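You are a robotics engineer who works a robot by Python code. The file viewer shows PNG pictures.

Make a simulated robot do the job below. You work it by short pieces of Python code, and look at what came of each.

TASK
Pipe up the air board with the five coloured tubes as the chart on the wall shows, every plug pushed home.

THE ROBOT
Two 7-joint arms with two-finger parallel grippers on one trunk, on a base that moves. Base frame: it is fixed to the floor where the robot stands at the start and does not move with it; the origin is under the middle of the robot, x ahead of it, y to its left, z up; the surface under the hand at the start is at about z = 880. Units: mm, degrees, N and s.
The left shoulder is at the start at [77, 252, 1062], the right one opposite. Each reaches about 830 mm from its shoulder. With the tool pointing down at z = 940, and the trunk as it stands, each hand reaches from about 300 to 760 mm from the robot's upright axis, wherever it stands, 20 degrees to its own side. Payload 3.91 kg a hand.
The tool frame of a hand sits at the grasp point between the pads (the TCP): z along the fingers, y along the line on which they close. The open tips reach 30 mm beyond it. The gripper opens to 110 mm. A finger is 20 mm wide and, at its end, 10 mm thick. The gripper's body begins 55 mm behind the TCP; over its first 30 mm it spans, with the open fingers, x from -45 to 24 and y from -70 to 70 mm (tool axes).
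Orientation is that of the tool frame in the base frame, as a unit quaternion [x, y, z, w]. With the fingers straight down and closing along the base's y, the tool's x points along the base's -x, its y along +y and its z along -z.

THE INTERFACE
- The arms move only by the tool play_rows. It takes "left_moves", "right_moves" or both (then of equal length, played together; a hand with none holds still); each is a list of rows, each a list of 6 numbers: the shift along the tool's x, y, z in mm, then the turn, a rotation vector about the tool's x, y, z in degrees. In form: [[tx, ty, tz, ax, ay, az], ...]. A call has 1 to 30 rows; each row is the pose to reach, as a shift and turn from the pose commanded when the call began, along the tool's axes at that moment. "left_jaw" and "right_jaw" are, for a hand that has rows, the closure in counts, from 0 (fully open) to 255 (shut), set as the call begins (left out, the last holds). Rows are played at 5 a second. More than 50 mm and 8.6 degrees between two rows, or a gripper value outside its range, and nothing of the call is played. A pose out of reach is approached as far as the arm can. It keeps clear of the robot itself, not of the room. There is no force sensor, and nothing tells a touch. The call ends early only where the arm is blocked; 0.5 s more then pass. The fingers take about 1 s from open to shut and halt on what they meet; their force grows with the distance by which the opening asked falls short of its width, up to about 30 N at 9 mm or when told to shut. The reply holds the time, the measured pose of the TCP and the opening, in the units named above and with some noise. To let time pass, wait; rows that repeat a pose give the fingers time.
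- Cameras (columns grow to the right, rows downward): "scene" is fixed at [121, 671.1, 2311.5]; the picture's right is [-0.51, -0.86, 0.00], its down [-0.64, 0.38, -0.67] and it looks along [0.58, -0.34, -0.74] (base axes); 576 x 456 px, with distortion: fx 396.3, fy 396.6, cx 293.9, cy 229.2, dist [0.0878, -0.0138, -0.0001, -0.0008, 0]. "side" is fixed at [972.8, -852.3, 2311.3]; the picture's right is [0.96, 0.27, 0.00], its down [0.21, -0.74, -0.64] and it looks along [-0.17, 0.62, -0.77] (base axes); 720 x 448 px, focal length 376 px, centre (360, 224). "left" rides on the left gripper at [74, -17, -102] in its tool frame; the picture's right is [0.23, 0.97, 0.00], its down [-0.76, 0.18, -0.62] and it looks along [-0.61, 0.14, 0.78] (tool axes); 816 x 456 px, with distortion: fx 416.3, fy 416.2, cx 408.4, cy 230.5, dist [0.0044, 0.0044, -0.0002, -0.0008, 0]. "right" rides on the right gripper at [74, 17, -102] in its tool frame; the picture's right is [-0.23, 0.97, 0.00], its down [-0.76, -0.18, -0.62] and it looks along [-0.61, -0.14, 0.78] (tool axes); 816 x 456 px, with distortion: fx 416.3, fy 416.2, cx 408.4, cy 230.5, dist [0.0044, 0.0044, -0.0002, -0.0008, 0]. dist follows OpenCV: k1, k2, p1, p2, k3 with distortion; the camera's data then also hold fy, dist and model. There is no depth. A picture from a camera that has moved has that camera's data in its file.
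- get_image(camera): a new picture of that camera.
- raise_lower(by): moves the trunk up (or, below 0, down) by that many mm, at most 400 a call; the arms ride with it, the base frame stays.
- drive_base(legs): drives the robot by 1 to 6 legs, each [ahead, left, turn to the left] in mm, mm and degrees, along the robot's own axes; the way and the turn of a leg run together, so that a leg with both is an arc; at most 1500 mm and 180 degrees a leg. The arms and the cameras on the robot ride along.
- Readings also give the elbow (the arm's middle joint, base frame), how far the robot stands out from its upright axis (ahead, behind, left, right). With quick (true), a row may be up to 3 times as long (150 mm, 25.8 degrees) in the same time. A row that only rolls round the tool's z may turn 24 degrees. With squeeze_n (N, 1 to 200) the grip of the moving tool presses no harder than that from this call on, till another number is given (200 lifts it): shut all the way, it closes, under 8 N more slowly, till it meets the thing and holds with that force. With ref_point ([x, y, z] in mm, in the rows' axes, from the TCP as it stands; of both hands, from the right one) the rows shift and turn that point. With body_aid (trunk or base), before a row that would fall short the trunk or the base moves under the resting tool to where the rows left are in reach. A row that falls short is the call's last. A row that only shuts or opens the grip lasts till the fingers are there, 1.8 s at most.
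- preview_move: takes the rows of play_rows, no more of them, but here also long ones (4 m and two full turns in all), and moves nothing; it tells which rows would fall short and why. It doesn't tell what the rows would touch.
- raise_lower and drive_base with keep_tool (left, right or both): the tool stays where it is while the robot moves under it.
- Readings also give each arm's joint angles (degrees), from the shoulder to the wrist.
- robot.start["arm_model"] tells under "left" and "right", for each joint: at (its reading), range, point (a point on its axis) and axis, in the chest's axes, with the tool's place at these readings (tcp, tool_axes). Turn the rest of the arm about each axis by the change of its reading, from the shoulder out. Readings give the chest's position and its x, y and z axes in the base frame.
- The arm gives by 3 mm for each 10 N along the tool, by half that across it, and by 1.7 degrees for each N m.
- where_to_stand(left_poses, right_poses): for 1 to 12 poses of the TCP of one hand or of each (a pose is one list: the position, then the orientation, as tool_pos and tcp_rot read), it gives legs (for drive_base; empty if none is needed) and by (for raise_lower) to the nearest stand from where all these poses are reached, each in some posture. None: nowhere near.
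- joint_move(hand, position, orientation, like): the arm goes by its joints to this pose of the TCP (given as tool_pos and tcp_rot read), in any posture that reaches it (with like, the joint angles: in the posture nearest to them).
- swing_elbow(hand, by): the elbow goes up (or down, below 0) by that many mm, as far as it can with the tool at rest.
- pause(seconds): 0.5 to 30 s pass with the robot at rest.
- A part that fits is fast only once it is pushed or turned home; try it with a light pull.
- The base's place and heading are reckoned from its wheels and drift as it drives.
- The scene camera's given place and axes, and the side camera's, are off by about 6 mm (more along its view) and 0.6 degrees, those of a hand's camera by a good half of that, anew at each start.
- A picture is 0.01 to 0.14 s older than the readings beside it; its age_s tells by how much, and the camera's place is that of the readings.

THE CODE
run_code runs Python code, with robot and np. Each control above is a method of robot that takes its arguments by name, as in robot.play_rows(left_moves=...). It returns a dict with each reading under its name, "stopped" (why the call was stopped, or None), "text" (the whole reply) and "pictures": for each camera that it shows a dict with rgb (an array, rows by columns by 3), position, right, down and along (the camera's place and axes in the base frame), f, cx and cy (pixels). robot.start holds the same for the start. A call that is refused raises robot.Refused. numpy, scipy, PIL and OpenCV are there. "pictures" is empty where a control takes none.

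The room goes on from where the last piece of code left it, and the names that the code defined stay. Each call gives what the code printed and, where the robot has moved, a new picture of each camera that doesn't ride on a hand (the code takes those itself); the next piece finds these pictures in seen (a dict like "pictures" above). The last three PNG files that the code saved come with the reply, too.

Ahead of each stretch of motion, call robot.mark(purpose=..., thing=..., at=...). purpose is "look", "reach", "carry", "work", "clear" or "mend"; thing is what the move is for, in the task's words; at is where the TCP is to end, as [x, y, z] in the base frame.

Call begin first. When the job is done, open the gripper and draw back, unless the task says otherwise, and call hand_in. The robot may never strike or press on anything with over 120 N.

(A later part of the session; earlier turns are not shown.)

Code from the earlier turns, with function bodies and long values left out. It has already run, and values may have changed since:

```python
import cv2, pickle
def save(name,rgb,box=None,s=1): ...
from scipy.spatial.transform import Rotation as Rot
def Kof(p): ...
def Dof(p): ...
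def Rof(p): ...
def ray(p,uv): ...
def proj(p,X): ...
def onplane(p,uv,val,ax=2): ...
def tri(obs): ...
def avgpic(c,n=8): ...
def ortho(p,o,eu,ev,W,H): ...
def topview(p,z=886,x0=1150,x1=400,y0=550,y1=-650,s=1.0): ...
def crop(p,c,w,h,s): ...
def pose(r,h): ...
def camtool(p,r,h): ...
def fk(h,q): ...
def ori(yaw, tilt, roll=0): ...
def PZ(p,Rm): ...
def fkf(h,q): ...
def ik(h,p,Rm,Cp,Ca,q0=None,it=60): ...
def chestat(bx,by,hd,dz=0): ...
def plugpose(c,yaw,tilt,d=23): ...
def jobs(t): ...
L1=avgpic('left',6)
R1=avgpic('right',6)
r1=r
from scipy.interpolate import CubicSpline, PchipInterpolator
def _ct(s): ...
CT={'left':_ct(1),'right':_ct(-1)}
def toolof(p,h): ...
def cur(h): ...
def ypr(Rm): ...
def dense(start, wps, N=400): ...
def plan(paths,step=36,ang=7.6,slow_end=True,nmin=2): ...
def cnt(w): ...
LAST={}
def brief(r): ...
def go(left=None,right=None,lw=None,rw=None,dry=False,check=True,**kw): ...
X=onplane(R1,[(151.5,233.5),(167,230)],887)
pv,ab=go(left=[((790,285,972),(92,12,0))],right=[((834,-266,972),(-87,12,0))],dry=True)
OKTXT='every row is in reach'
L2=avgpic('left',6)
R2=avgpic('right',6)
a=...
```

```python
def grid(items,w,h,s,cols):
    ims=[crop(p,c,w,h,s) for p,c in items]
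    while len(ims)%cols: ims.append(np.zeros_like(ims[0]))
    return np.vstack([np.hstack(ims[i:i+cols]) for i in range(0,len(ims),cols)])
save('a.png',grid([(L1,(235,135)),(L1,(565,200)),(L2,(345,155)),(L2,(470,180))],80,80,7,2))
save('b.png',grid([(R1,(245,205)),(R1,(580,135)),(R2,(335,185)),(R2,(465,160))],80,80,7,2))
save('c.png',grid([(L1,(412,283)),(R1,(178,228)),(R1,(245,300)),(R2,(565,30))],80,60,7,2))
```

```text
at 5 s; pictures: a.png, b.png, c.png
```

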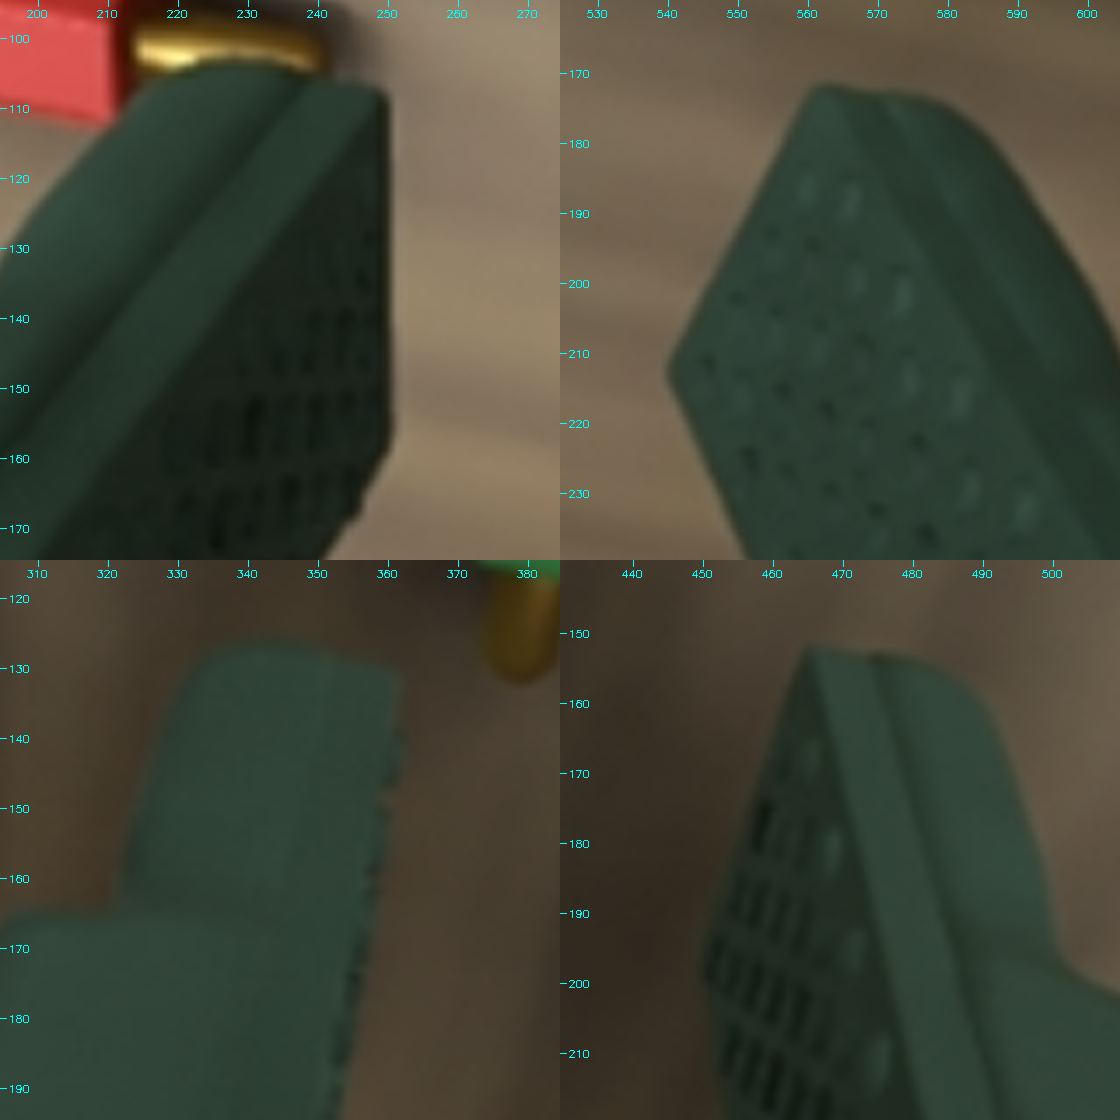

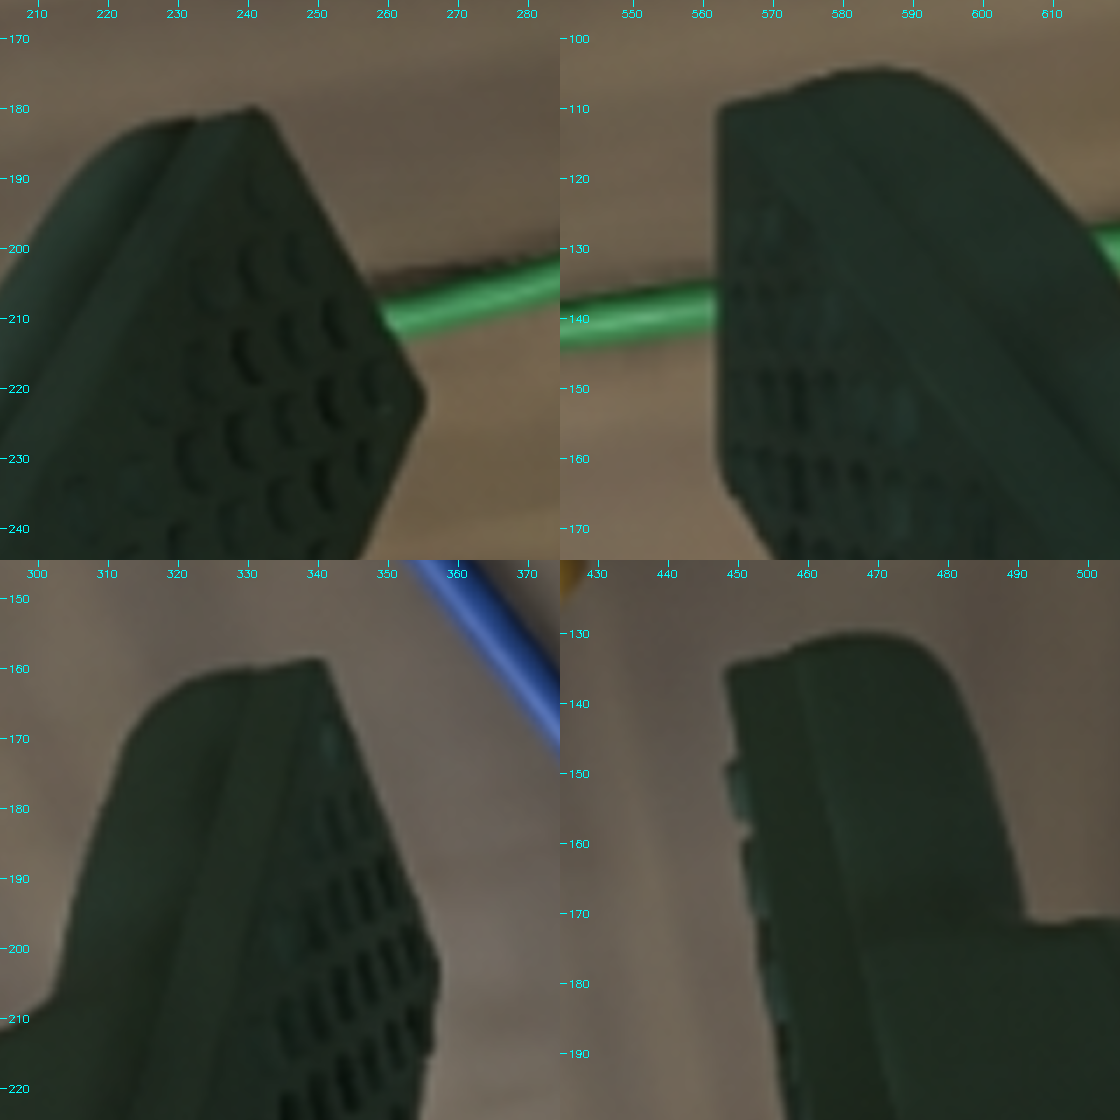

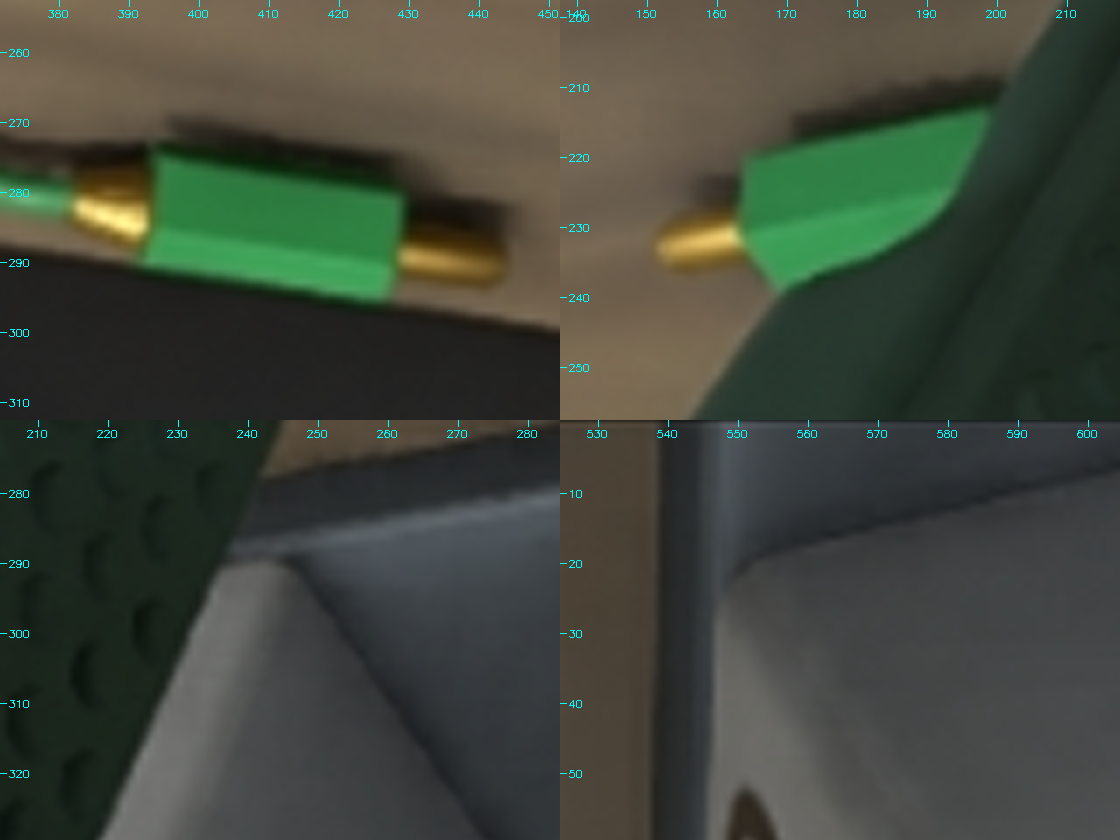

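```python
from scipy.optimize import least_squares
CAL={'left':np.zeros(6),'right':np.zeros(6)}
def fixc(p,h,cal=None):
    cal=CAL[h] if cal is None else cal
    t,Rm=toolof(p,h);c,M=CT[h]
    M2=M@Rot.from_rotvec(cal[3:],degrees=True).as_matrix().T@Rm.T
    q=dict(p);q['position']=t+Rm@(c+cal[:3]);q['right'],q['down'],q['along']=M2;q['T']=t;q['R']=Rm;q['h']=h
    return q
def plugR(yaw,pitch=0,roll=0): return Rot.from_euler('ZYX',[yaw,-pitch,roll],degrees=True).as_matrix()
def plugpt(name,L,rho,s):
    if name=='t': return np.array([L/2+s,0,0])
    a=np.radians(int(name[1:]));return np.array([L/2*(1 if name[0]=='f' else -1),rho*np.cos(a),rho*np.sin(a)])
fing=[('left',L1,110,[(1,-1,(250,107.5)),(-1,-1,(250.7,158.5)),(1,1,(560.7,171)),(-1,1,(539.7,213))]),
('left',L2,35.8,[(1,-1,(362,130.5)),(1,1,(465,151.7)),(-1,1,(449.7,197.5))]),
('right',R1,110,[(1,-1,(242.5,179.7)),(-1,-1,(265.7,222)),(1,1,(562.2,110)),(-1,1,(562.3,162.5))]),
('right',R2,35.8,[(1,-1,(341,158.3)),(-1,-1,(357.5,204)),(1,1,(448,134.7))])]
pobs=[('left',L1,0,{'r0':(393.7,275),'r60':(392.5,285.3),'r120':(392,290.3),'f0':(429.3,280.2),'f60':(428.5,290.7),'f120':(427,295.8),'t':(440.5,289.7)}),
('left',L2,0,{'r180':(376,53.5),'r120':(383.5,63),'r60':(401.3,67.3),'r0':(411.7,62.3),'f180':(366.8,104.5),'f120':(373.3,114.5),'f60':(390,118.3),'f0':(399.3,112),'t':(379.3,127)}),
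('right',R1,1,{'f180':(164,220),'f120':(163.3,231.3),'f60':(169.3,239),'t':(155.5,232.7)}),
('right',R2,1,{'r180':(386.7,51),'r120':(396.3,57),'r60':(415.7,52.7),'r0':(424.3,42.3),'f180':(400.7,103.7),'f120':(409.7,111),'f60':(427,107.3),'f0':(434.3,95.5),'t':(422.3,120.3)})]
portobs=[('right',R1,'P',(498,286)),('right',R1,'A',(413.5,300)),('right',R1,'B',(333.8,312.8)),('right',R1,'CL',(58,358)),('right',R2,'OP',(567,150.5)),('right',R2,'CL',(555,274.5)),('left',L2,'BL',(242.2,187.3))]
names='ax zt dl L rho s zp x0 y0 a0 x1 y1 a1 bx ba bz vP sp vOP vCL vBL'.split()
x0=np.r_[np.zeros(12),[10,30,0,27,8,10,887,797,301,96,843,-280,-84,877,4.8,930,-85,50,-300,-390,337]]
def res(x,show=False):
    cal={'left':x[:6],'right':x[6:12]};v=dict(zip(names,x[12:]));out=[]
    for h,p,w,fs in fing:
        q=fixc(p,h,cal[h])
        for sx,sy,uv in fs: out+=list((proj(q,q['T']+q['R']@np.array([sx*v['ax'],sy*(w/2+v['dl']),v['zt']]))[0]-uv)/0.6)
    for h,p,i,fs in pobs:
        q=fixc(p,h,cal[h]);Rp=plugR(v['a%d'%i]);c=np.array([v['x%d'%i],v['y%d'%i],v['zp']])
        for k,uv in fs.items(): out+=list((proj(q,c+Rp@plugpt(k,v['L'],v['rho'],v['s']))[0]-uv)/0.7)
    vv={'P':v['vP'],'A':v['vP']-v['sp'],'B':v['vP']-2*v['sp'],'OP':v['vOP'],'CL':v['vCL'],'BL':v['vBL']}
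    a=np.radians(v['ba'])
    for h,p,k,uv in portobs:
        q=fixc(p,h,cal[h]);out+=list((proj(q,[v['bx']-np.sin(a)*vv[k],np.cos(a)*vv[k],v['bz']])[0]-uv)/0.6)
    for h in cal: out+=list(cal[h][:3]/2.5)+list(cal[h][3:]/0.3)
    out+=[(v['zt']-29.7)/0.5]
    return np.array(out)
sol=least_squares(res,x0);sd=np.sqrt(np.diag(np.linalg.inv(sol.jac.T@sol.jac)))
np.set_printoptions(precision=2)
print(sol.x[:6],sol.x[6:12],sd[:12]);print({k:(round(a,1),round(b,1)) for k,a,b in zip(names,sol.x[12:].tolist(),sd[12:].tolist())});print(np.round(sol.fun,1))
CAL['left']=sol.x[:6];CAL['right']=sol.x[6:12];V=dict(zip(names,sol.x[12:]))
a=np.radians(V['ba']);nb=np.array([np.cos(a),np.sin(a),0])
def onface(q,uv,off=0):
    d=ray(q,uv);t=((np.array([V['bx'],0,0])-q['position'])@nb+off)/(d@nb);return q['position']+d*t[:,None]
print('tops',onface(fixc(L2,'left'),[(194,185),(165,58),(258,64)]),onface(fixc(R2,'right'),[(617,145),(548,21.5)]))
for i in (0,1): print('dist to face',(np.array([V['bx'],0,0])-np.array([V['x%d'%i],V['y%d'%i],0]))@nb)
```

```text
[ 0.34 -0.54 -2.67 -0.44  0.02  0.33] [-1.44  2.46  2.27 -0.25  0.15  0.28] [0.5  0.39 0.65 0.13 0.19 0.09 0.54 0.27 0.6  0.08 0.21 0.09]
{'ax': (9.8, 0.1), 'zt': (29.5, 0.5), 'dl': (1.0, 0.1), 'L': (25.9, 0.2), 'rho': (7.8, 0.1), 's': (11.1, 0.3), 'zp': (886.9, 0.8), 'x0': (799.9, 0.2), 'y0': (300.7, 0.3), 'a0': (94.9, 0.4), 'x1': (841.0, 0.1), 'y1': (-272.0, 0.3), 'a1': (-85.8, 0.4), 'bx': (876.7, 0.4), 'ba': (4.1, 0.0), 'bz': (929.8, 0.9), 'vP': (-84.3, 0.4), 'sp': (50.1, 0.3), 'vOP': (-289.9, 0.7), 'vCL': (-379.4, 0.9), 'vBL': (346.4, 1.0)}
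[ 0.1 -0.4 -0.2  0.3  0.5  1.1 -1.1  0.6 -1.5 -0.3  1.   0.5  0.5 -1.7  0.1  0.7  1.7  0.7 -1.  -0.7 -0.2 -0.4 -0.6  0.4  0.9 -0.2 -0.2  0.2  1.3 -0.7  1.2
 -0.6 -1.   2.7 -0.1 -0.7 -0.2 -1.  -1.7  1.9  0.8 -0.9  0.1  0.2  0.3  1.   0.4  0.9 -1.  -0.3  0.6 -0.2  0.8 -0.2  0.  -0.6 -0.7 -0.9 -0.2 -0.8 -0.4 -0.5
 -1.3 -0.5  0.4  1.8 -0.3 -0.7  0.1 -0.6  0.2 -0.5 -0.4 -0.8 -0.8 -0.7  0.6  0.5  0.5 -0.3  0.2 -0.2  0.1  1.8 -0.1  0.1  0.1  1.   0.2  0.1 -0.1  0.  -0.1
 -1.5  0.5  0.  -0.2  0.1  0.3 -0.   0.1 -0.2 -1.1 -1.5  0.1  1.1 -0.6  1.   0.9 -0.8  0.5  0.9 -0.4]
tops [[854.88 303.12 970.88]
 [857.91 260.91 971.52]
 [854.89 302.9  898.57]] [[ 895.06 -255.93  967.06]
 [ 894.95 -254.37  895.56]]
dist to face 54.99367904786682
dist to face 55.093484410806184
at 5 s; pictures: none, as the robot has not moved
```

```python
for h,p,uv in (('left',L1,[(135,370),(1075,505),(0,535),(1195,665)]),('right',R1,[(1100,398),(100,553),(1222,590)])):
    q=fixc(p,h);X=(ray(q,np.array(uv)/1.5))@q['R'];o=(q['position']-q['T'])@q['R'];print(h,o+X*((24-o[0])/X[:,0])[:,None])
ZT=880.1;TILT=12
def grasp_pose(x,y,yaw,roll=0,w=28,back=1.5,side=0,clear=0.8,tilt=TILT):
    Rm=ori(yaw,tilt,roll)
    tips=np.array([[sx*9.8,sy*yy,29.7] for sx in (-1,1) for sy in (-1,1) for yy in (w/2,w/2+7)])
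    z=ZT+clear-(tips@Rm.T)[:,2].min()
    d=(z-(ZT+6.8))/(-Rm[2,2])
    a=np.radians(yaw);Q=np.array([x-back*np.cos(a)-side*np.sin(a),y-back*np.sin(a)+side*np.cos(a),ZT+6.8])
    return Q-d*Rm[:,2],(yaw,tilt,roll),d
gl=grasp_pose(V['x0'],V['y0'],94.7,roll=-3,side=2.5);gr=grasp_pose(V['x1'],V['y1'],-85.8,roll=3,side=-2.5)
for g in (gl,gr):
    Rm=ori(*g[1]);H=np.array([[24,55,-55],[24,-55,-55],[-45,55,-55],[-45,-55,-55]])@Rm.T+g[0]
    print(g,'housing clearance',(np.array([V['bx'],0,0])-H)@nb,H[:,2])
up=np.array([0,0,1.])
robot.mark(purpose='reach',thing='green tube plugs',at=gl[0].tolist())
r=go(left=[(gl[0]+22*up-2*nb,gl[1]),(gl[0],gl[1])],right=[(gr[0]+22*up-2*nb,gr[1]),(gr[0],gr[1])],lw=28,rw=28,step=16)
L3=avgpic('left',4);R3=avgpic('right',4)
save('a.png',L3['rgb'],None,1.5);save('b.png',R3['rgb'],None,1.5)
```

```text
left [[ 24.   -54.9  -56.69]
 [ 24.    54.08 -55.51]
 [ 24.   -53.96 -75.58]
 [ 24.    54.71 -75.1 ]]
right [[ 24.    54.3  -57.65]
 [ 24.   -53.   -56.79]
 [ 24.    51.43 -76.11]]
(array([796.63, 293.37, 913.04]), (94.7, 12, -3), np.float64(26.76574331023614)) housing clearance [115.91   6.07 117.35   7.51] [958.91 964.66 973.23 978.99]
(array([ 836.61, -265.28,  913.04]), (-85.8, 12, 3), np.float64(26.765743310236143)) housing clearance [  6.66 116.51   7.3  117.15] [964.66 958.91 978.99 973.23]
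t 6.7 stopped None
  left [796.15 291.88 913.14] [94.89 12.29 -2.95] w 28.6 q [132, 23, -98, 76, -90, 96, -37] el [562.3, 458.8, 1103.1]
  right [ 836.85 -264.34  914.97] [-85.57  11.82   3.37] w 28.0 q [125, 48, -86, 78, -102, 99, -61] el [556.8, -379.1, 1067.8]
at 7 s; pictures: scene, side, a.png, b.png
```

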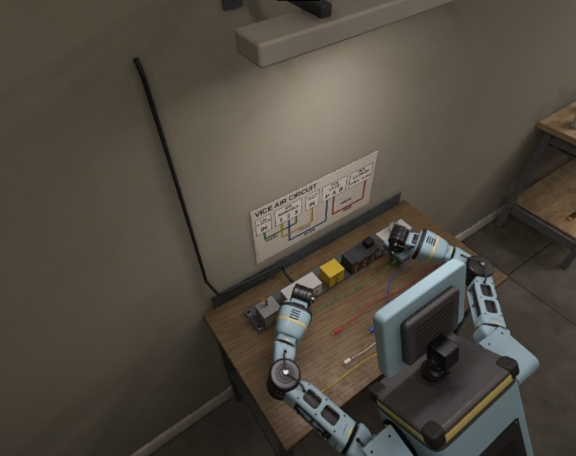

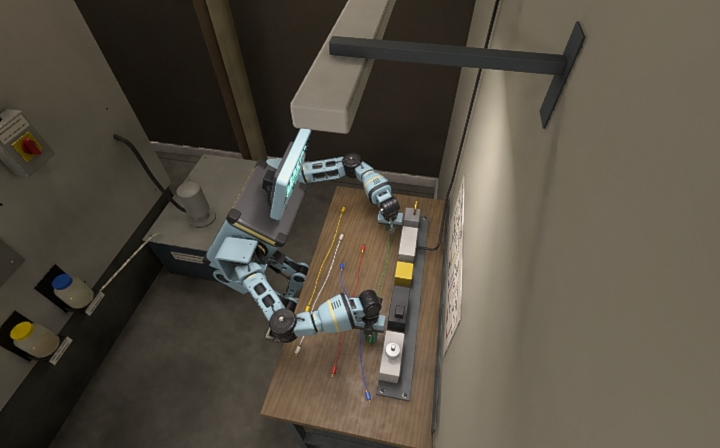

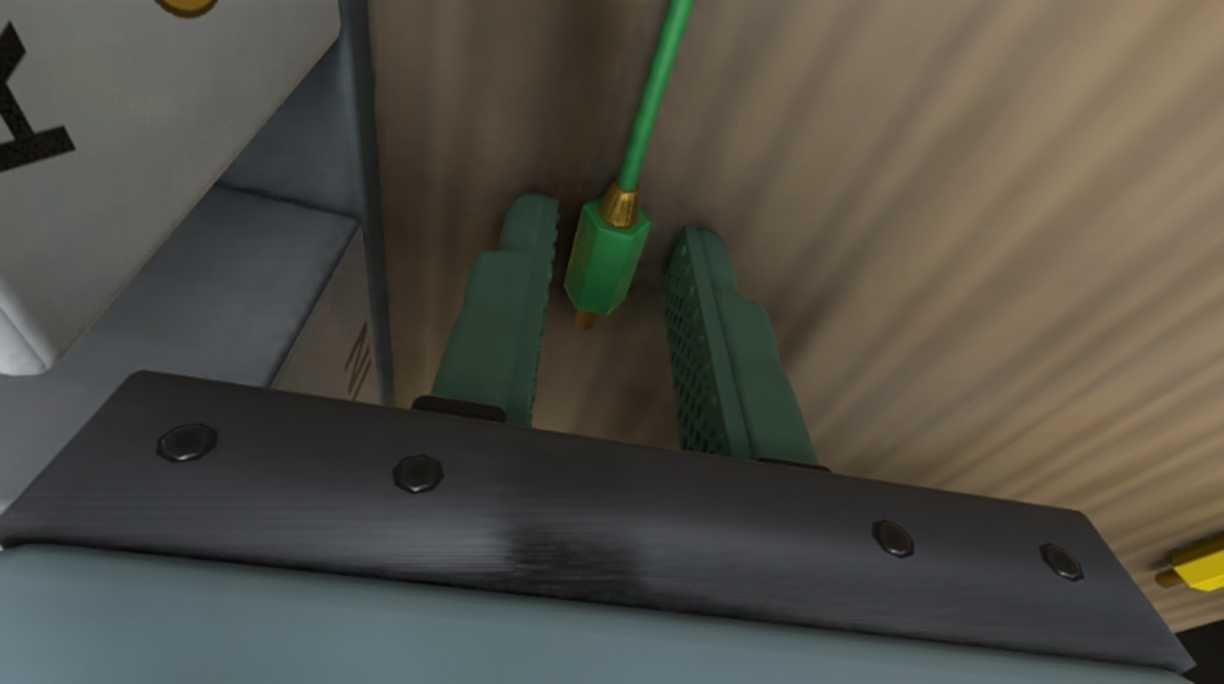

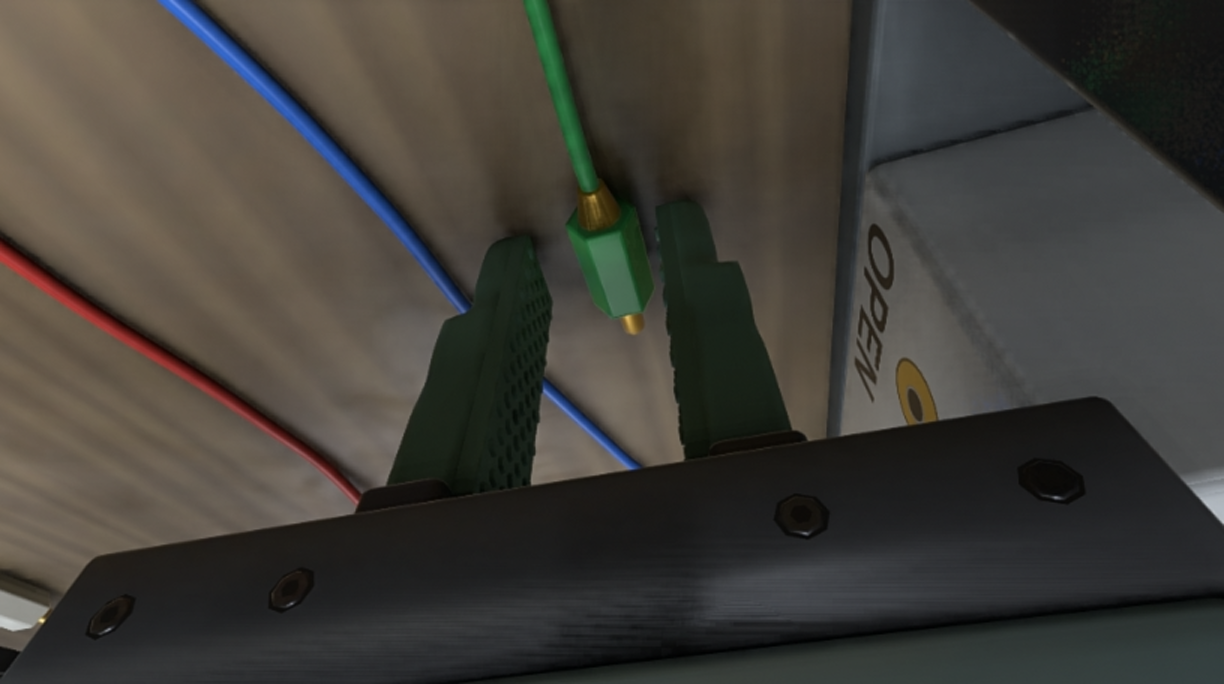

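```python
from scipy.ndimage import map_coordinates, gaussian_filter
PL,PRHO,PS,PR=26.0,7.8,11.1,2.75
HEX=np.array([[a*PL/2,PRHO*np.cos(np.radians(k)),PRHO*np.sin(np.radians(k))] for a in (1,-1) for k in range(0,360,60)])
def pproj(q,X):
    c=(np.asarray(X,float).reshape(-1,3)-q['position'])@np.array([q['right'],q['down'],q['along']]).T
    x=c[:,0]/c[:,2];y=c[:,1]/c[:,2];r2=x*x+y*y;k=Dof(q);f=1+k[0]*r2+k[1]*r2**2
    return np.c_[q['f']*(x*f+2*k[2]*x*y+k[3]*(r2+2*x*x))+q['cx'],q.get('fy',q['f'])*(y*f+k[2]*(r2+2*y*y)+2*k[3]*x*y)+q['cy']]
def plug_samples(q,x):
    c=x[:3];Rp=plugR(*x[3:]);o=Rp.T@(q['position']-c)
    fv=[o@np.array([0,np.cos(np.radians(k+30)),np.sin(np.radians(k+30))])>PRHO*0.866+8 for k in range(0,360,60)]
    ev=[o[0]>PL/2,o[0]<-PL/2];P=[];Tn=[];K=[]
    def seg(a,b,n,k):
        for t in (np.arange(n)+0.7)/(n+0.4): P.append(a+(b-a)*t);Tn.append((b-a)/np.linalg.norm(b-a));K.append(k)
    for i in range(6):
        if fv[i] or fv[i-1]: seg(HEX[i],HEX[6+i],9,0)
        if fv[i]:
            for e in (0,1): seg(HEX[6*e+i],HEX[6*e+(i+1)%6],5,1)
    tc=np.array([PL/2+PS,0,0]);v=(o-tc)/np.linalg.norm(o-tc);e1=np.array([1.,0,0])-v*v[0];e1/=np.linalg.norm(e1);e2=np.cross(v,e1)
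    for a in np.radians(np.linspace(-90,90,15)):
        P.append(tc+PR*(np.cos(a)*e1+np.sin(a)*e2));Tn.append(-np.sin(a)*e1+np.cos(a)*e2);K.append(2)
    for sg in (1,-1):
        a=np.array([-PL/2-0.5,0,0]);b=np.array([-PL/2-7.5,0,0])
    return np.array(P),np.array(Tn),np.array(K)
def edge_find(img,uv,nn,rng):
    ts=np.arange(-rng-1,rng+1.01,0.25)
    pts=uv[:,None,:]+nn[:,None,:]*ts[None,:,None]
    pr=np.stack([map_coordinates(img[...,k],[pts[...,1],pts[...,0]],order=1,mode='nearest') for k in range(3)],-1)
    g=np.linalg.norm(pr[:,4:]-pr[:,:-4],axis=2);tt=ts[2:-2]
    gw=g*np.exp(-0.5*(tt/(rng*0.9))**2);i=gw.argmax(1);off=np.zeros(len(uv));ok=np.zeros(len(uv),bool);sg=np.zeros(len(uv))
    for j,k in enumerate(i):
        while 0<k<len(tt)-1 and max(g[j,k-1],g[j,k+1])>g[j,k]: k+=1 if g[j,k+1]>g[j,k-1] else -1
        if 1<k<len(tt)-2:
            w=g[j,k-2:k+3]-g[j,k-2:k+3].min()*0.8;off[j]=(w@tt[k-2:k+3])/max(w.sum(),1e-6);ok[j]=True;sg[j]=g[j,k]
    return off,ok,sg
def fit_plug(qs,x0,sig,rngs=(5,4,3,2,2),kinds=(0,1,2),extra=None):
    if isinstance(qs,dict): qs=[qs]
    x=np.array(x0,float);x0=x.copy();sig=np.array(sig,float)
    imgs=[gaussian_filter(np.sqrt(q['rgb'].astype(float))*16,(0.6,0.6,0)) for q in qs]
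    for rng in rngs:
        ob=[]
        for q,img in zip(qs,imgs):
            Pm,Tn,K=plug_samples(q,x);Rp=plugR(*x[3:])
            uv=pproj(q,x[:3]+Pm@Rp.T);t=pproj(q,x[:3]+(Pm+0.2*Tn)@Rp.T)-uv;t/=np.linalg.norm(t,axis=1,keepdims=True);nn=np.c_[-t[:,1],t[:,0]]
            off,ok,sg=edge_find(img,uv,nn,rng);ok&=(sg>2.5)&np.isin(K,kinds)
            ob.append((q,Pm[ok],(uv+nn*off[:,None])[ok],nn[ok],np.minimum(sg[ok]/10,1)))
        def f(x):
            Rp=plugR(*x[3:]);o=[((pproj(q,x[:3]+Pm@Rp.T)-e)*nn).sum(1)*w for q,Pm,e,nn,w in ob]
            o=np.concatenate(o)/0.5;o=np.sign(o)*np.sqrt(np.log1p(o*o))*0.6
            return np.r_[o,(x-x0)/sig,extra(x) if extra else []]
        s=least_squares(f,x,x_scale=[1,1,1,2,2,4]);x=s.x
    return x,np.sqrt(np.diag(np.linalg.inv(s.jac.T@s.jac)))
def draw_plug(q,x,w=110,h=110,s=5,pts=None,c=None):
    if c is None: c=pproj(q,x[:3]+plugR(*x[3:])@np.array([4,0,0]))[0]
    im=crop(q,c,w,h,s).copy();o=np.array([int(c[0]-w/2),int(c[1]-h/2)])
    Pm,Tn,K=plug_samples(q,x)
    for uv in pproj(q,x[:3]+Pm@plugR(*x[3:]).T): cv2.circle(im,tuple(np.round((uv-o)*s+(s-1)/2).astype(int).tolist()),1,(255,0,255),-1)
    if pts is not None:
        for uv in pproj(q,pts): cv2.circle(im,tuple(np.round((uv-o)*s+(s-1)/2).astype(int).tolist()),1,(0,255,255),-1)
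    return im
def intool(q,x):
    return q['R'].T@(x[:3]-q['T']),q['R'].T@plugR(*x[3:])
ims=[];G={}
for h,ps,x0 in (('left',(L1,L2,L3),[V['x0'],V['y0'],886.9,V['a0'],0,0]),('right',(R1,R2,R3),[V['x1'],V['y1'],886.9,V['a1'],0,0])):
    row=[]
    for p in ps:
        q=fixc(p,h);x,sd=fit_plug(q,x0,[5,5,5,3,0.3,1]);print(h,x,sd[:3],'tool',intool(q,x)[0]);row.append(draw_plug(q,x,100,110,4))
    ims.append(np.hstack(row))
save('a.png',np.vstack(ims))
print(r['left_tool_pos'],r['right_tool_pos'])
```

```text
left [797.8  299.59 889.68  94.52   0.03  -0.38] [1.71 0.66 1.75] tool [-141.37   33.69  108.89]
left [800.26 299.02 889.59  94.9   -0.05  -0.43] [0.13 0.74 1.12] tool [  8.35 -10.86  84.35]
left [799.32 295.59 890.31  94.85  -0.12   0.01] [0.14 0.73 0.76] tool [ 1.55 -2.29 23.18]
right [ 842.71 -273.99  884.22  -84.96   -0.07    0.08] [1.88 2.49 2.88] tool [ -55.   -155.97  114.98]
right [ 840.83 -272.85  885.6   -85.5    -0.12   -0.22] [0.07 0.63 1.02] tool [14.04  7.95 85.55]
right [ 841.58 -271.64  885.58  -85.31    0.07    0.17] [0.07 0.73 0.75] tool [-1.41  2.43 30.52]
[795.2, 293.3, 913.6] [837.0, -264.1, 914.8]
at 7 s; pictures: a.png
```

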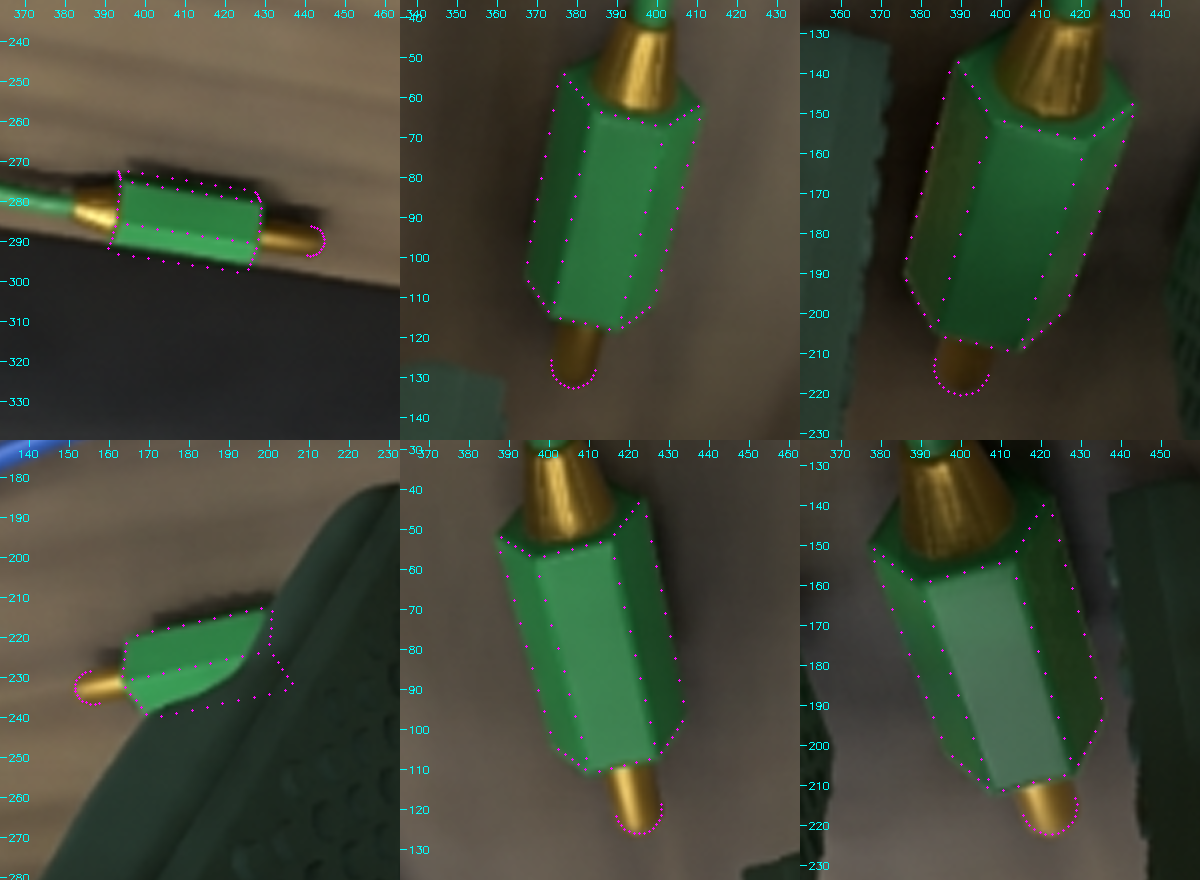

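```python
def rmean(Rs,w=None): return Rot.from_matrix(Rs).mean(weights=w).as_matrix()
CMD={};MEAS={};LOG=[]
def measure(r,h):
    a=cur(h);b=pose(r,h);return (a[0]+b[0])/2,rmean([a[1],b[1]])
for h,g in (('left',gl),('right',gr)):
    m=measure(r,h);MEAS[h]=m;CMD[h]=(0.5*m[0]+0.5*g[0],rmean([m[1],ori(*g[1])]))
def plan(paths,step=36,ang=7.6,slow_end=True,nmin=1):
    S={h:CMD[h] for h in paths};D={h:dense(S[h],w) for h,w in paths.items()};C={}
    for h,Vv in D.items():
        Rs=Rot.from_matrix([ori(*v[3:]) for v in Vv])
        da=np.degrees((Rs[:-1].inv()*Rs[1:]).magnitude());dp=np.linalg.norm(np.diff(Vv[:,:3],axis=0),axis=1)
        stp=step[h] if isinstance(step,dict) else step
        C[h]=np.r_[0,np.cumsum(np.maximum(dp/stp,da/ang)+1e-9)]
    tot=max(c[-1] for c in C.values())
    n=max(nmin,int(np.ceil(tot+(1.0 if slow_end and tot>1.5 else 0))))
    w=np.ones(n)
    if slow_end and n>=3: w[0]=0.6;w[-1]=0.45
    f=np.cumsum(w)/w.sum();out={};ab={}
    for h,Vv in D.items():
        W=np.array([np.interp(f*C[h][-1],C[h],Vv[:,j]) for j in range(6)]).T;ab[h]=W
        out[h]=torows(h,W)
    return out,ab
def torows(h,W):
    p0,R0_=CMD[h]
    return [[float(x) for x in np.r_[R0_.T@(v[:3]-p0),Rot.from_matrix(R0_.T@ori(*v[3:])).as_rotvec(degrees=True)]] for v in np.array(W)]
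def after(r,targets,k=0.25):
    LAST.update({k_:v for k_,v in r.items() if k_!='pictures'})
    print('t',r['time_s'],'stopped',r['stopped'])
    if r['stopped']: print(r['text'])
    for h in ('left','right'):
        m=measure(r,h);MEAS[h]=m;c=targets.get(h,CMD[h]);kk=1 if r['stopped'] else k
        dv=m[0]-c[0];da=Rot.from_matrix(m[1]@c[1].T).as_rotvec(degrees=True)
        CMD[h]=(c[0]+kk*dv,Rot.from_rotvec(kk*da,degrees=True).as_matrix()@c[1])
        LOG.append((r['time_s'],h,c,cur(h),pose(r,h)))
        print(' ',h,m[0],ypr(m[1]),'dev',dv,da,'w',r[h+'_width'],'q',np.round(r[h+'_joint angles']).astype(int).tolist())
def play(ab,lw=None,rw=None,k=0.25,check=True,**extra):
    args={h+'_moves':torows(h,W) for h,W in ab.items()}
    if check:
        pv=robot.preview_move(**args)
        if OKTXT not in pv['text']: print('PREVIEW:',pv['text']);raise RuntimeError('preview')
    if lw is not None: args['left_jaw']=cnt(lw)
    if rw is not None: args['right_jaw']=cnt(rw)
    r=robot.play_rows(**args,**extra)
    after(r,{h:(np.array(W[-1][:3],float),ori(*W[-1][3:])) for h,W in ab.items()},k);return r
def go(left=None,right=None,lw=None,rw=None,dry=False,k=0.25,**kw):
    paths={h:w for h,w in (('left',left),('right',right)) if w}
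    rows,ab=plan(paths,**kw)
    if dry:
        pv=robot.preview_move(**{h+'_moves':v for h,v in rows.items()});print(len(next(iter(rows.values()))),'rows;',pv['text']);return ab
    return play(ab,lw,rw,k)
def here(h,d=(0,0,0)): return (CMD[h][0]+np.array(d,float),tuple(ypr(CMD[h][1])))
def shot(h,n=4,wm=0.5):
    p=avgpic(h,n);t=wm*MEAS[h][0]+(1-wm)*CMD[h][0];Rm=rmean([MEAS[h][1],CMD[h][1]],[wm,1-wm])
    return setcam(p,h,t,Rm)
def setcam(p,h,t,Rm,cal=None):
    cal=CAL[h] if cal is None else cal;c,M=CT[h]
    q=dict(p);q['position']=t+Rm@(c+cal[:3]);q['right'],q['down'],q['along']=M@Rot.from_rotvec(cal[3:],degrees=True).as_matrix().T@Rm.T
    q['T']=t;q['R']=Rm;q['h']=h;return q
qa=setcam(R3,'right',*CMD['right']);xa,_=fit_plug(qa,[V['x1'],V['y1'],886.9,V['a1'],0,0],[5,5,5,3,0.3,1])
r=go(right=[here('right',(0,-0.5,-2))])
R4=shot('right');xb,_=fit_plug(R4,[V['x1'],V['y1'],886.9,V['a1'],0,0],[5,5,5,3,0.3,1])
print(intool(qa,xa)[0],intool(R4,xb)[0],xb,pproj(qa,xa[:3]),pproj(R4,xb[:3]))
save('a.png',np.hstack([crop(R3,(405,180),200,150,3),crop(R4,(405,180),200,150,3)]))
```

```text
t 7.3 stopped None
  left [795.73 292.63 913.15] [94.89 12.33 -2.97] dev [-0.42 -0.36 -0.06] [0.16 0.03 0.1 ] w 28.6 q [132, 23, -98, 76, -90, 96, -37]
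  right [ 837.1  -265.37  912.83] [-85.75  11.79   3.32] dev [ 0.34 -0.12  0.87] [ 0.13 -0.14 -0.01] w 28.0 q [124, 48, -86, 79, -102, 99, -61]
[-1.33  2.71 30.22] [-1.7   2.87 28.39] [ 841.95 -272.46  885.28  -85.21    0.07    0.23] [[408.62 171.95]] [[409.33 175.36]]
at 7 s; pictures: scene, side, a.png
```

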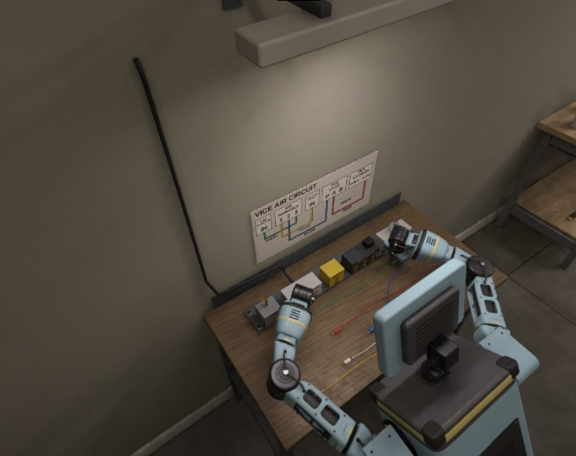

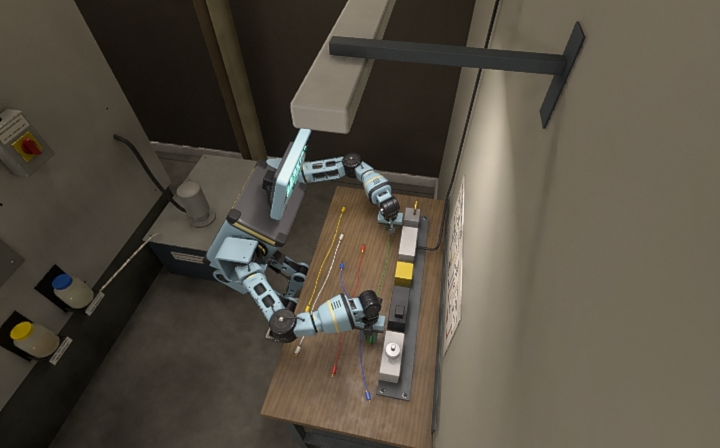

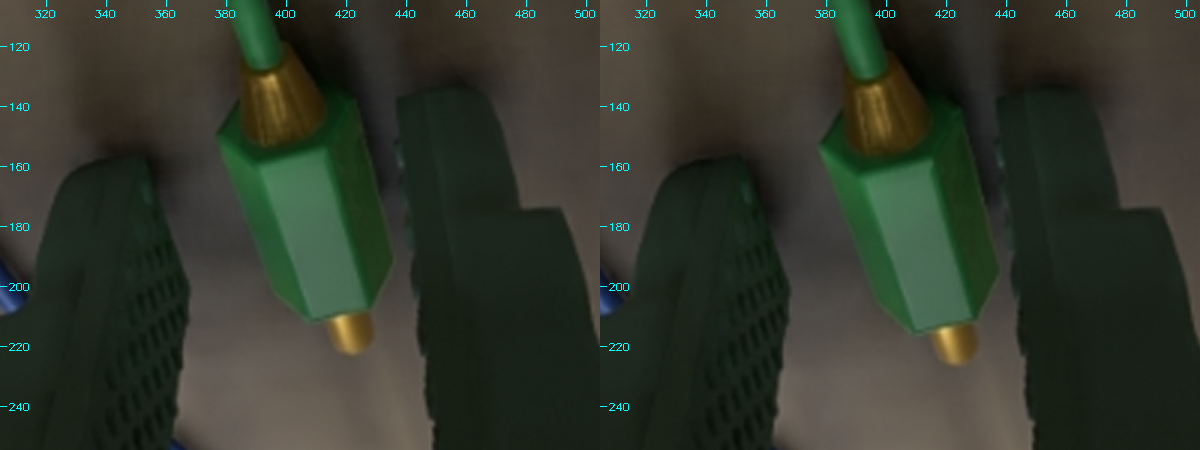

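```python
L4=shot('left',8);R4=shot('right',8)
def bright(p,g=0.6):
    q=dict(p);q['rgb']=(255*(p['rgb']/255.)**g).astype(np.uint8);return q
save('a.png',np.hstack([crop(bright(L4),(405,172),75,110,8),crop(bright(R4),(407,175),75,110,8)]))
```

```text
at 7 s; pictures: a.png
```

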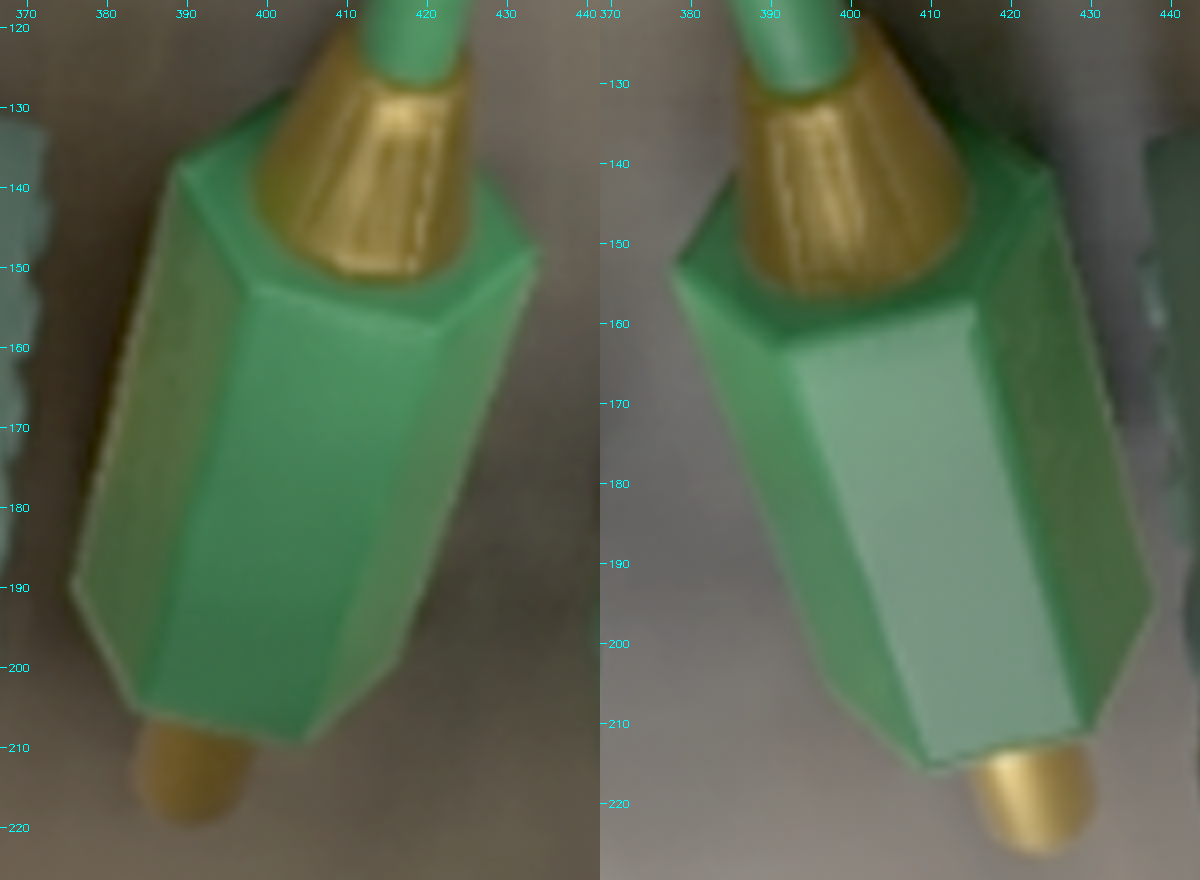

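```python
def hold(h,n=1): return [np.r_[CMD[h][0],ypr(CMD[h][1])]]*n
r=play({'left':hold('left'),'right':hold('right')},lw=0,rw=0)
L5=shot('left',8);R5=shot('right',8)
save('a.png',np.hstack([crop(bright(L5),(408,172),100,130,6),crop(bright(R5),(404,175),100,130,6)]))
```

```text
t 7.9 stopped None
  left [795.74 292.73 913.2 ] [94.89 12.21 -3.01] dev [-0.31 -0.17  0.01] [ 0.   -0.03  0.07] w 14.7 q [132, 23, -98, 76, -90, 96, -37]
  right [ 837.09 -265.37  912.89] [-85.76  11.83   3.27] dev [ 0.24 -0.09  0.71] [ 0.05 -0.06 -0.02] w 14.7 q [124, 48, -86, 79, -102, 99, -61]
at 8 s; pictures: scene, side, a.png
```

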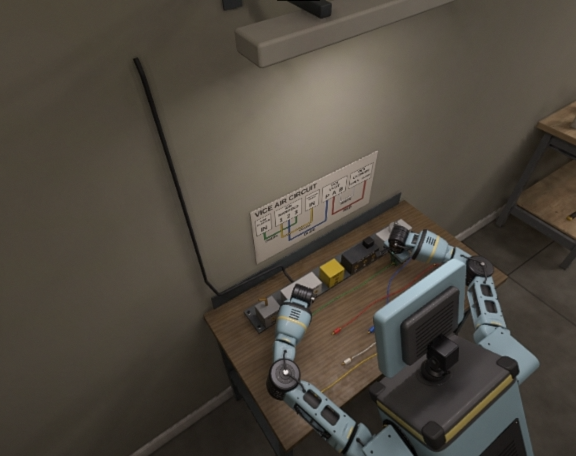

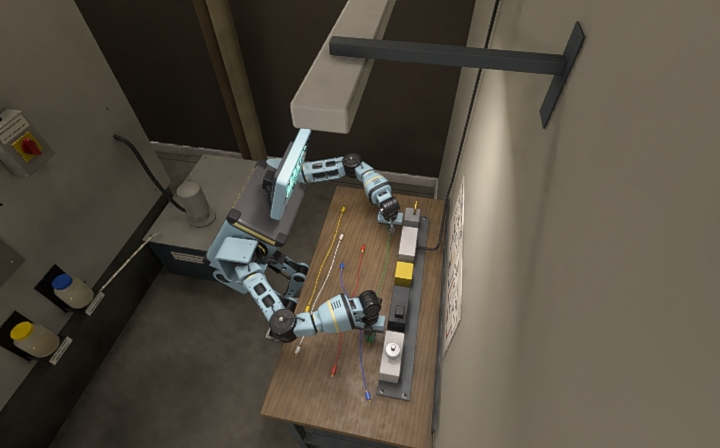

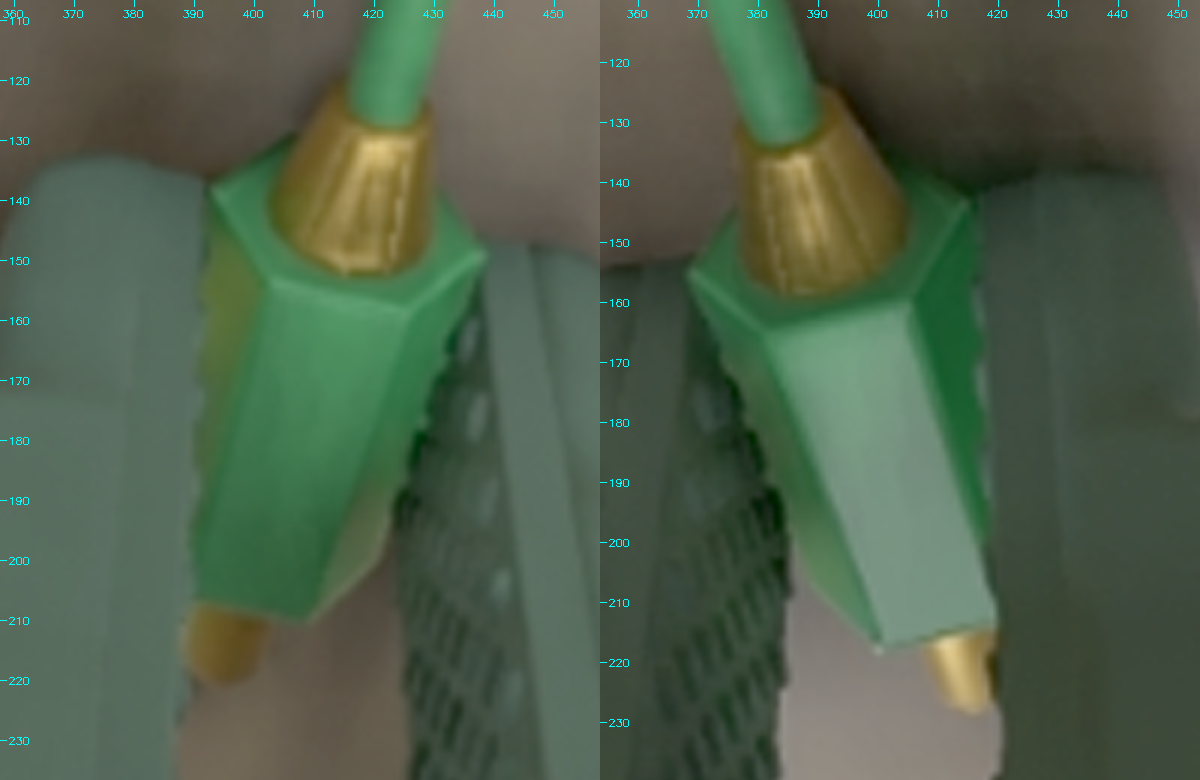

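```python
PV={'BL':346,'M1':236,'M2':186,'M3':136,'SW':26,'P':-84,'A':-134,'B':-184,'OP':-289,'CL':-379}
BRD=np.array([876.7,0.0,929.8,4.1])
def bax(B=None):
    B=BRD if B is None else B;a=np.radians(B[3]);return np.array([np.cos(a),np.sin(a),0]),np.array([-np.sin(a),np.cos(a),0])
def portpos(k,B=None):
    B=BRD if B is None else B;return B[:3]+bax(B)[1]*PV[k]
INH={}
def fit_manual(q,pts,x0,sig):
    x0=np.array(x0,float)
    def f(x):
        X=x[:3]+np.array([plugpt(k,PL,7.9,PS) for k in pts])@plugR(*x[3:]).T
        return np.r_[(pproj(q,X)-np.array(list(pts.values()))).ravel()/0.6,(x-x0)/np.array(sig)]
    s=least_squares(f,x0);return s.x,np.abs(s.fun[:-6]).max()*0.6
xl,e=fit_manual(L5,{'r180':(392.8,138),'r120':(402.7,153.7),'r60':(425,158),'r0':(438.8,149.3),'f60':(408.8,210.5),'f0':(420.5,200.5),'t':(395,214.3)},[797,299,886.9,95,0,0],[5,5,0.1,3,0.2,5]);print(xl,e)
xr,e=fit_manual(R5,{'r180':(368.3,155),'r120':(382,164.7),'r60':(405,159.7),'r0':(415.3,143.5),'f120':(400.3,218.3),'f60':(420,213.7),'f180':(388,207),'t':(415,222)},[838,-272,886.9,-85.8,0,0],[5,5,0.1,3,0.2,5]);print(xr,e)
INH['left']=intool(L5,xl);INH['right']=intool(R5,xr)
for h in INH: print(h,INH[h][0],INH[h][1][:,0])
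def ins_pose(h,port,gap,lat=0,dz=0,tilt=TILT):
    # gap: from the plug body's front face to the block's face
    n_,v_=bax();c,Rp=INH[h];Rm=ori(BRD[3],tilt);a=Rm@Rp[:,0]
    Rm=Rot.from_rotvec(np.cross(a,n_)).as_matrix()@Rm
    P_=(portpos(port) if isinstance(port,str) else np.array(port))-n_*(gap+PL/2)+v_*lat+up*dz
    return P_-Rm@c,tuple(ypr(Rm))
def syncplan(paths,step=36,ang=7.6,ends=(0.6,0.45)):
    hs=list(paths);Vs={h:np.array([np.r_[CMD[h][0],ypr(CMD[h][1])]]+[np.r_[w[0],w[1]] for w in paths[h]]) for h in hs}
    L=np.max([np.maximum(np.linalg.norm(np.diff(Vs[h][:,:3],axis=0),axis=1)/step,np.linalg.norm(np.diff(Vs[h][:,3:],axis=0),axis=1)/ang) for h in hs],0)+1e-3
    s=np.r_[0,np.cumsum(L)];ss=np.linspace(0,s[-1],500);D={h:PchipInterpolator(s,Vs[h])(ss) for h in hs};c=[]
    for h in hs:
        Rs=Rot.from_matrix([ori(*v[3:]) for v in D[h]])
        c.append(np.maximum(np.linalg.norm(np.diff(D[h][:,:3],axis=0),axis=1)/step,np.degrees((Rs[:-1].inv()*Rs[1:]).magnitude())/ang))
    C=np.r_[0,np.cumsum(np.max(c,0)+1e-9)];n=max(3,int(np.ceil(C[-1]+2-sum(ends))));w=np.ones(n);w[0],w[-1]=ends
    f=np.cumsum(w)/w.sum()*C[-1]
    return {h:np.array([np.interp(f,C,D[h][:,j]) for j in range(6)]).T for h in hs}
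pl=ins_pose('left','BL',32,-4);pr=ins_pose('right','M3',32,4);print(pl,pr)
ab=syncplan({'left':[((785,288,948),(92,12,-3)),((780,290,972),(62,12,0)),((782,312,972),(25,12,0)),((790,328,964),(6,12,0)),pl],
 'right':[((826,-258,948),(-83,12,3)),((808,-205,975),(-52,12,0)),((795,-70,980),(-15,12,0)),((797,85,968),(3,12,0)),pr]})
print(len(ab['left']))
robot.mark(purpose='carry',thing='green tube',at=pl[0].tolist())
r=play(ab)
L6=shot('left',6);R6=shot('right',6)
save('a.png',L6['rgb'],None,1.5);save('b.png',R6['rgb'],None,1.5)
```

```text
[796.56 299.65 886.91  95.32   0.11   1.02] 1.1969903571973077
[ 838.89 -271.41  886.9   -86.76    0.08    0.48] 0.9862752927508609
left [-1.06  0.1  27.16] [-0.98  0.01  0.21]
right [-0.77 -0.03 26.49] [-0.98 -0.02  0.2 ]
(array([800.67, 337.38, 956.13]), (np.float64(3.649585429408076), np.float64(12.075396917289016), np.float64(0.0002963573425955124))) (array([815.7 , 135.9 , 955.58]), (np.float64(5.109283576163762), np.float64(11.706726135744702), np.float64(0.002583129136713037)))
17
t 12.0 stopped None
  left [799.78 334.8  954.68] [ 3.21 12.09  0.1 ] dev [-0.89 -2.58 -1.45] [ 0.1  -0.01 -0.44] w 14.7 q [131, 36, -91, 86, -92, 87, -132]
  right [819.44 136.93 951.94] [ 5.14 11.85 -0.13] dev [ 3.74  1.02 -3.64] [-0.12 -0.15  0.03] w 14.7 q [126, 3, -83, 63, -100, 92, -121]
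at 12 s; pictures: scene, side, a.png, b.png
```

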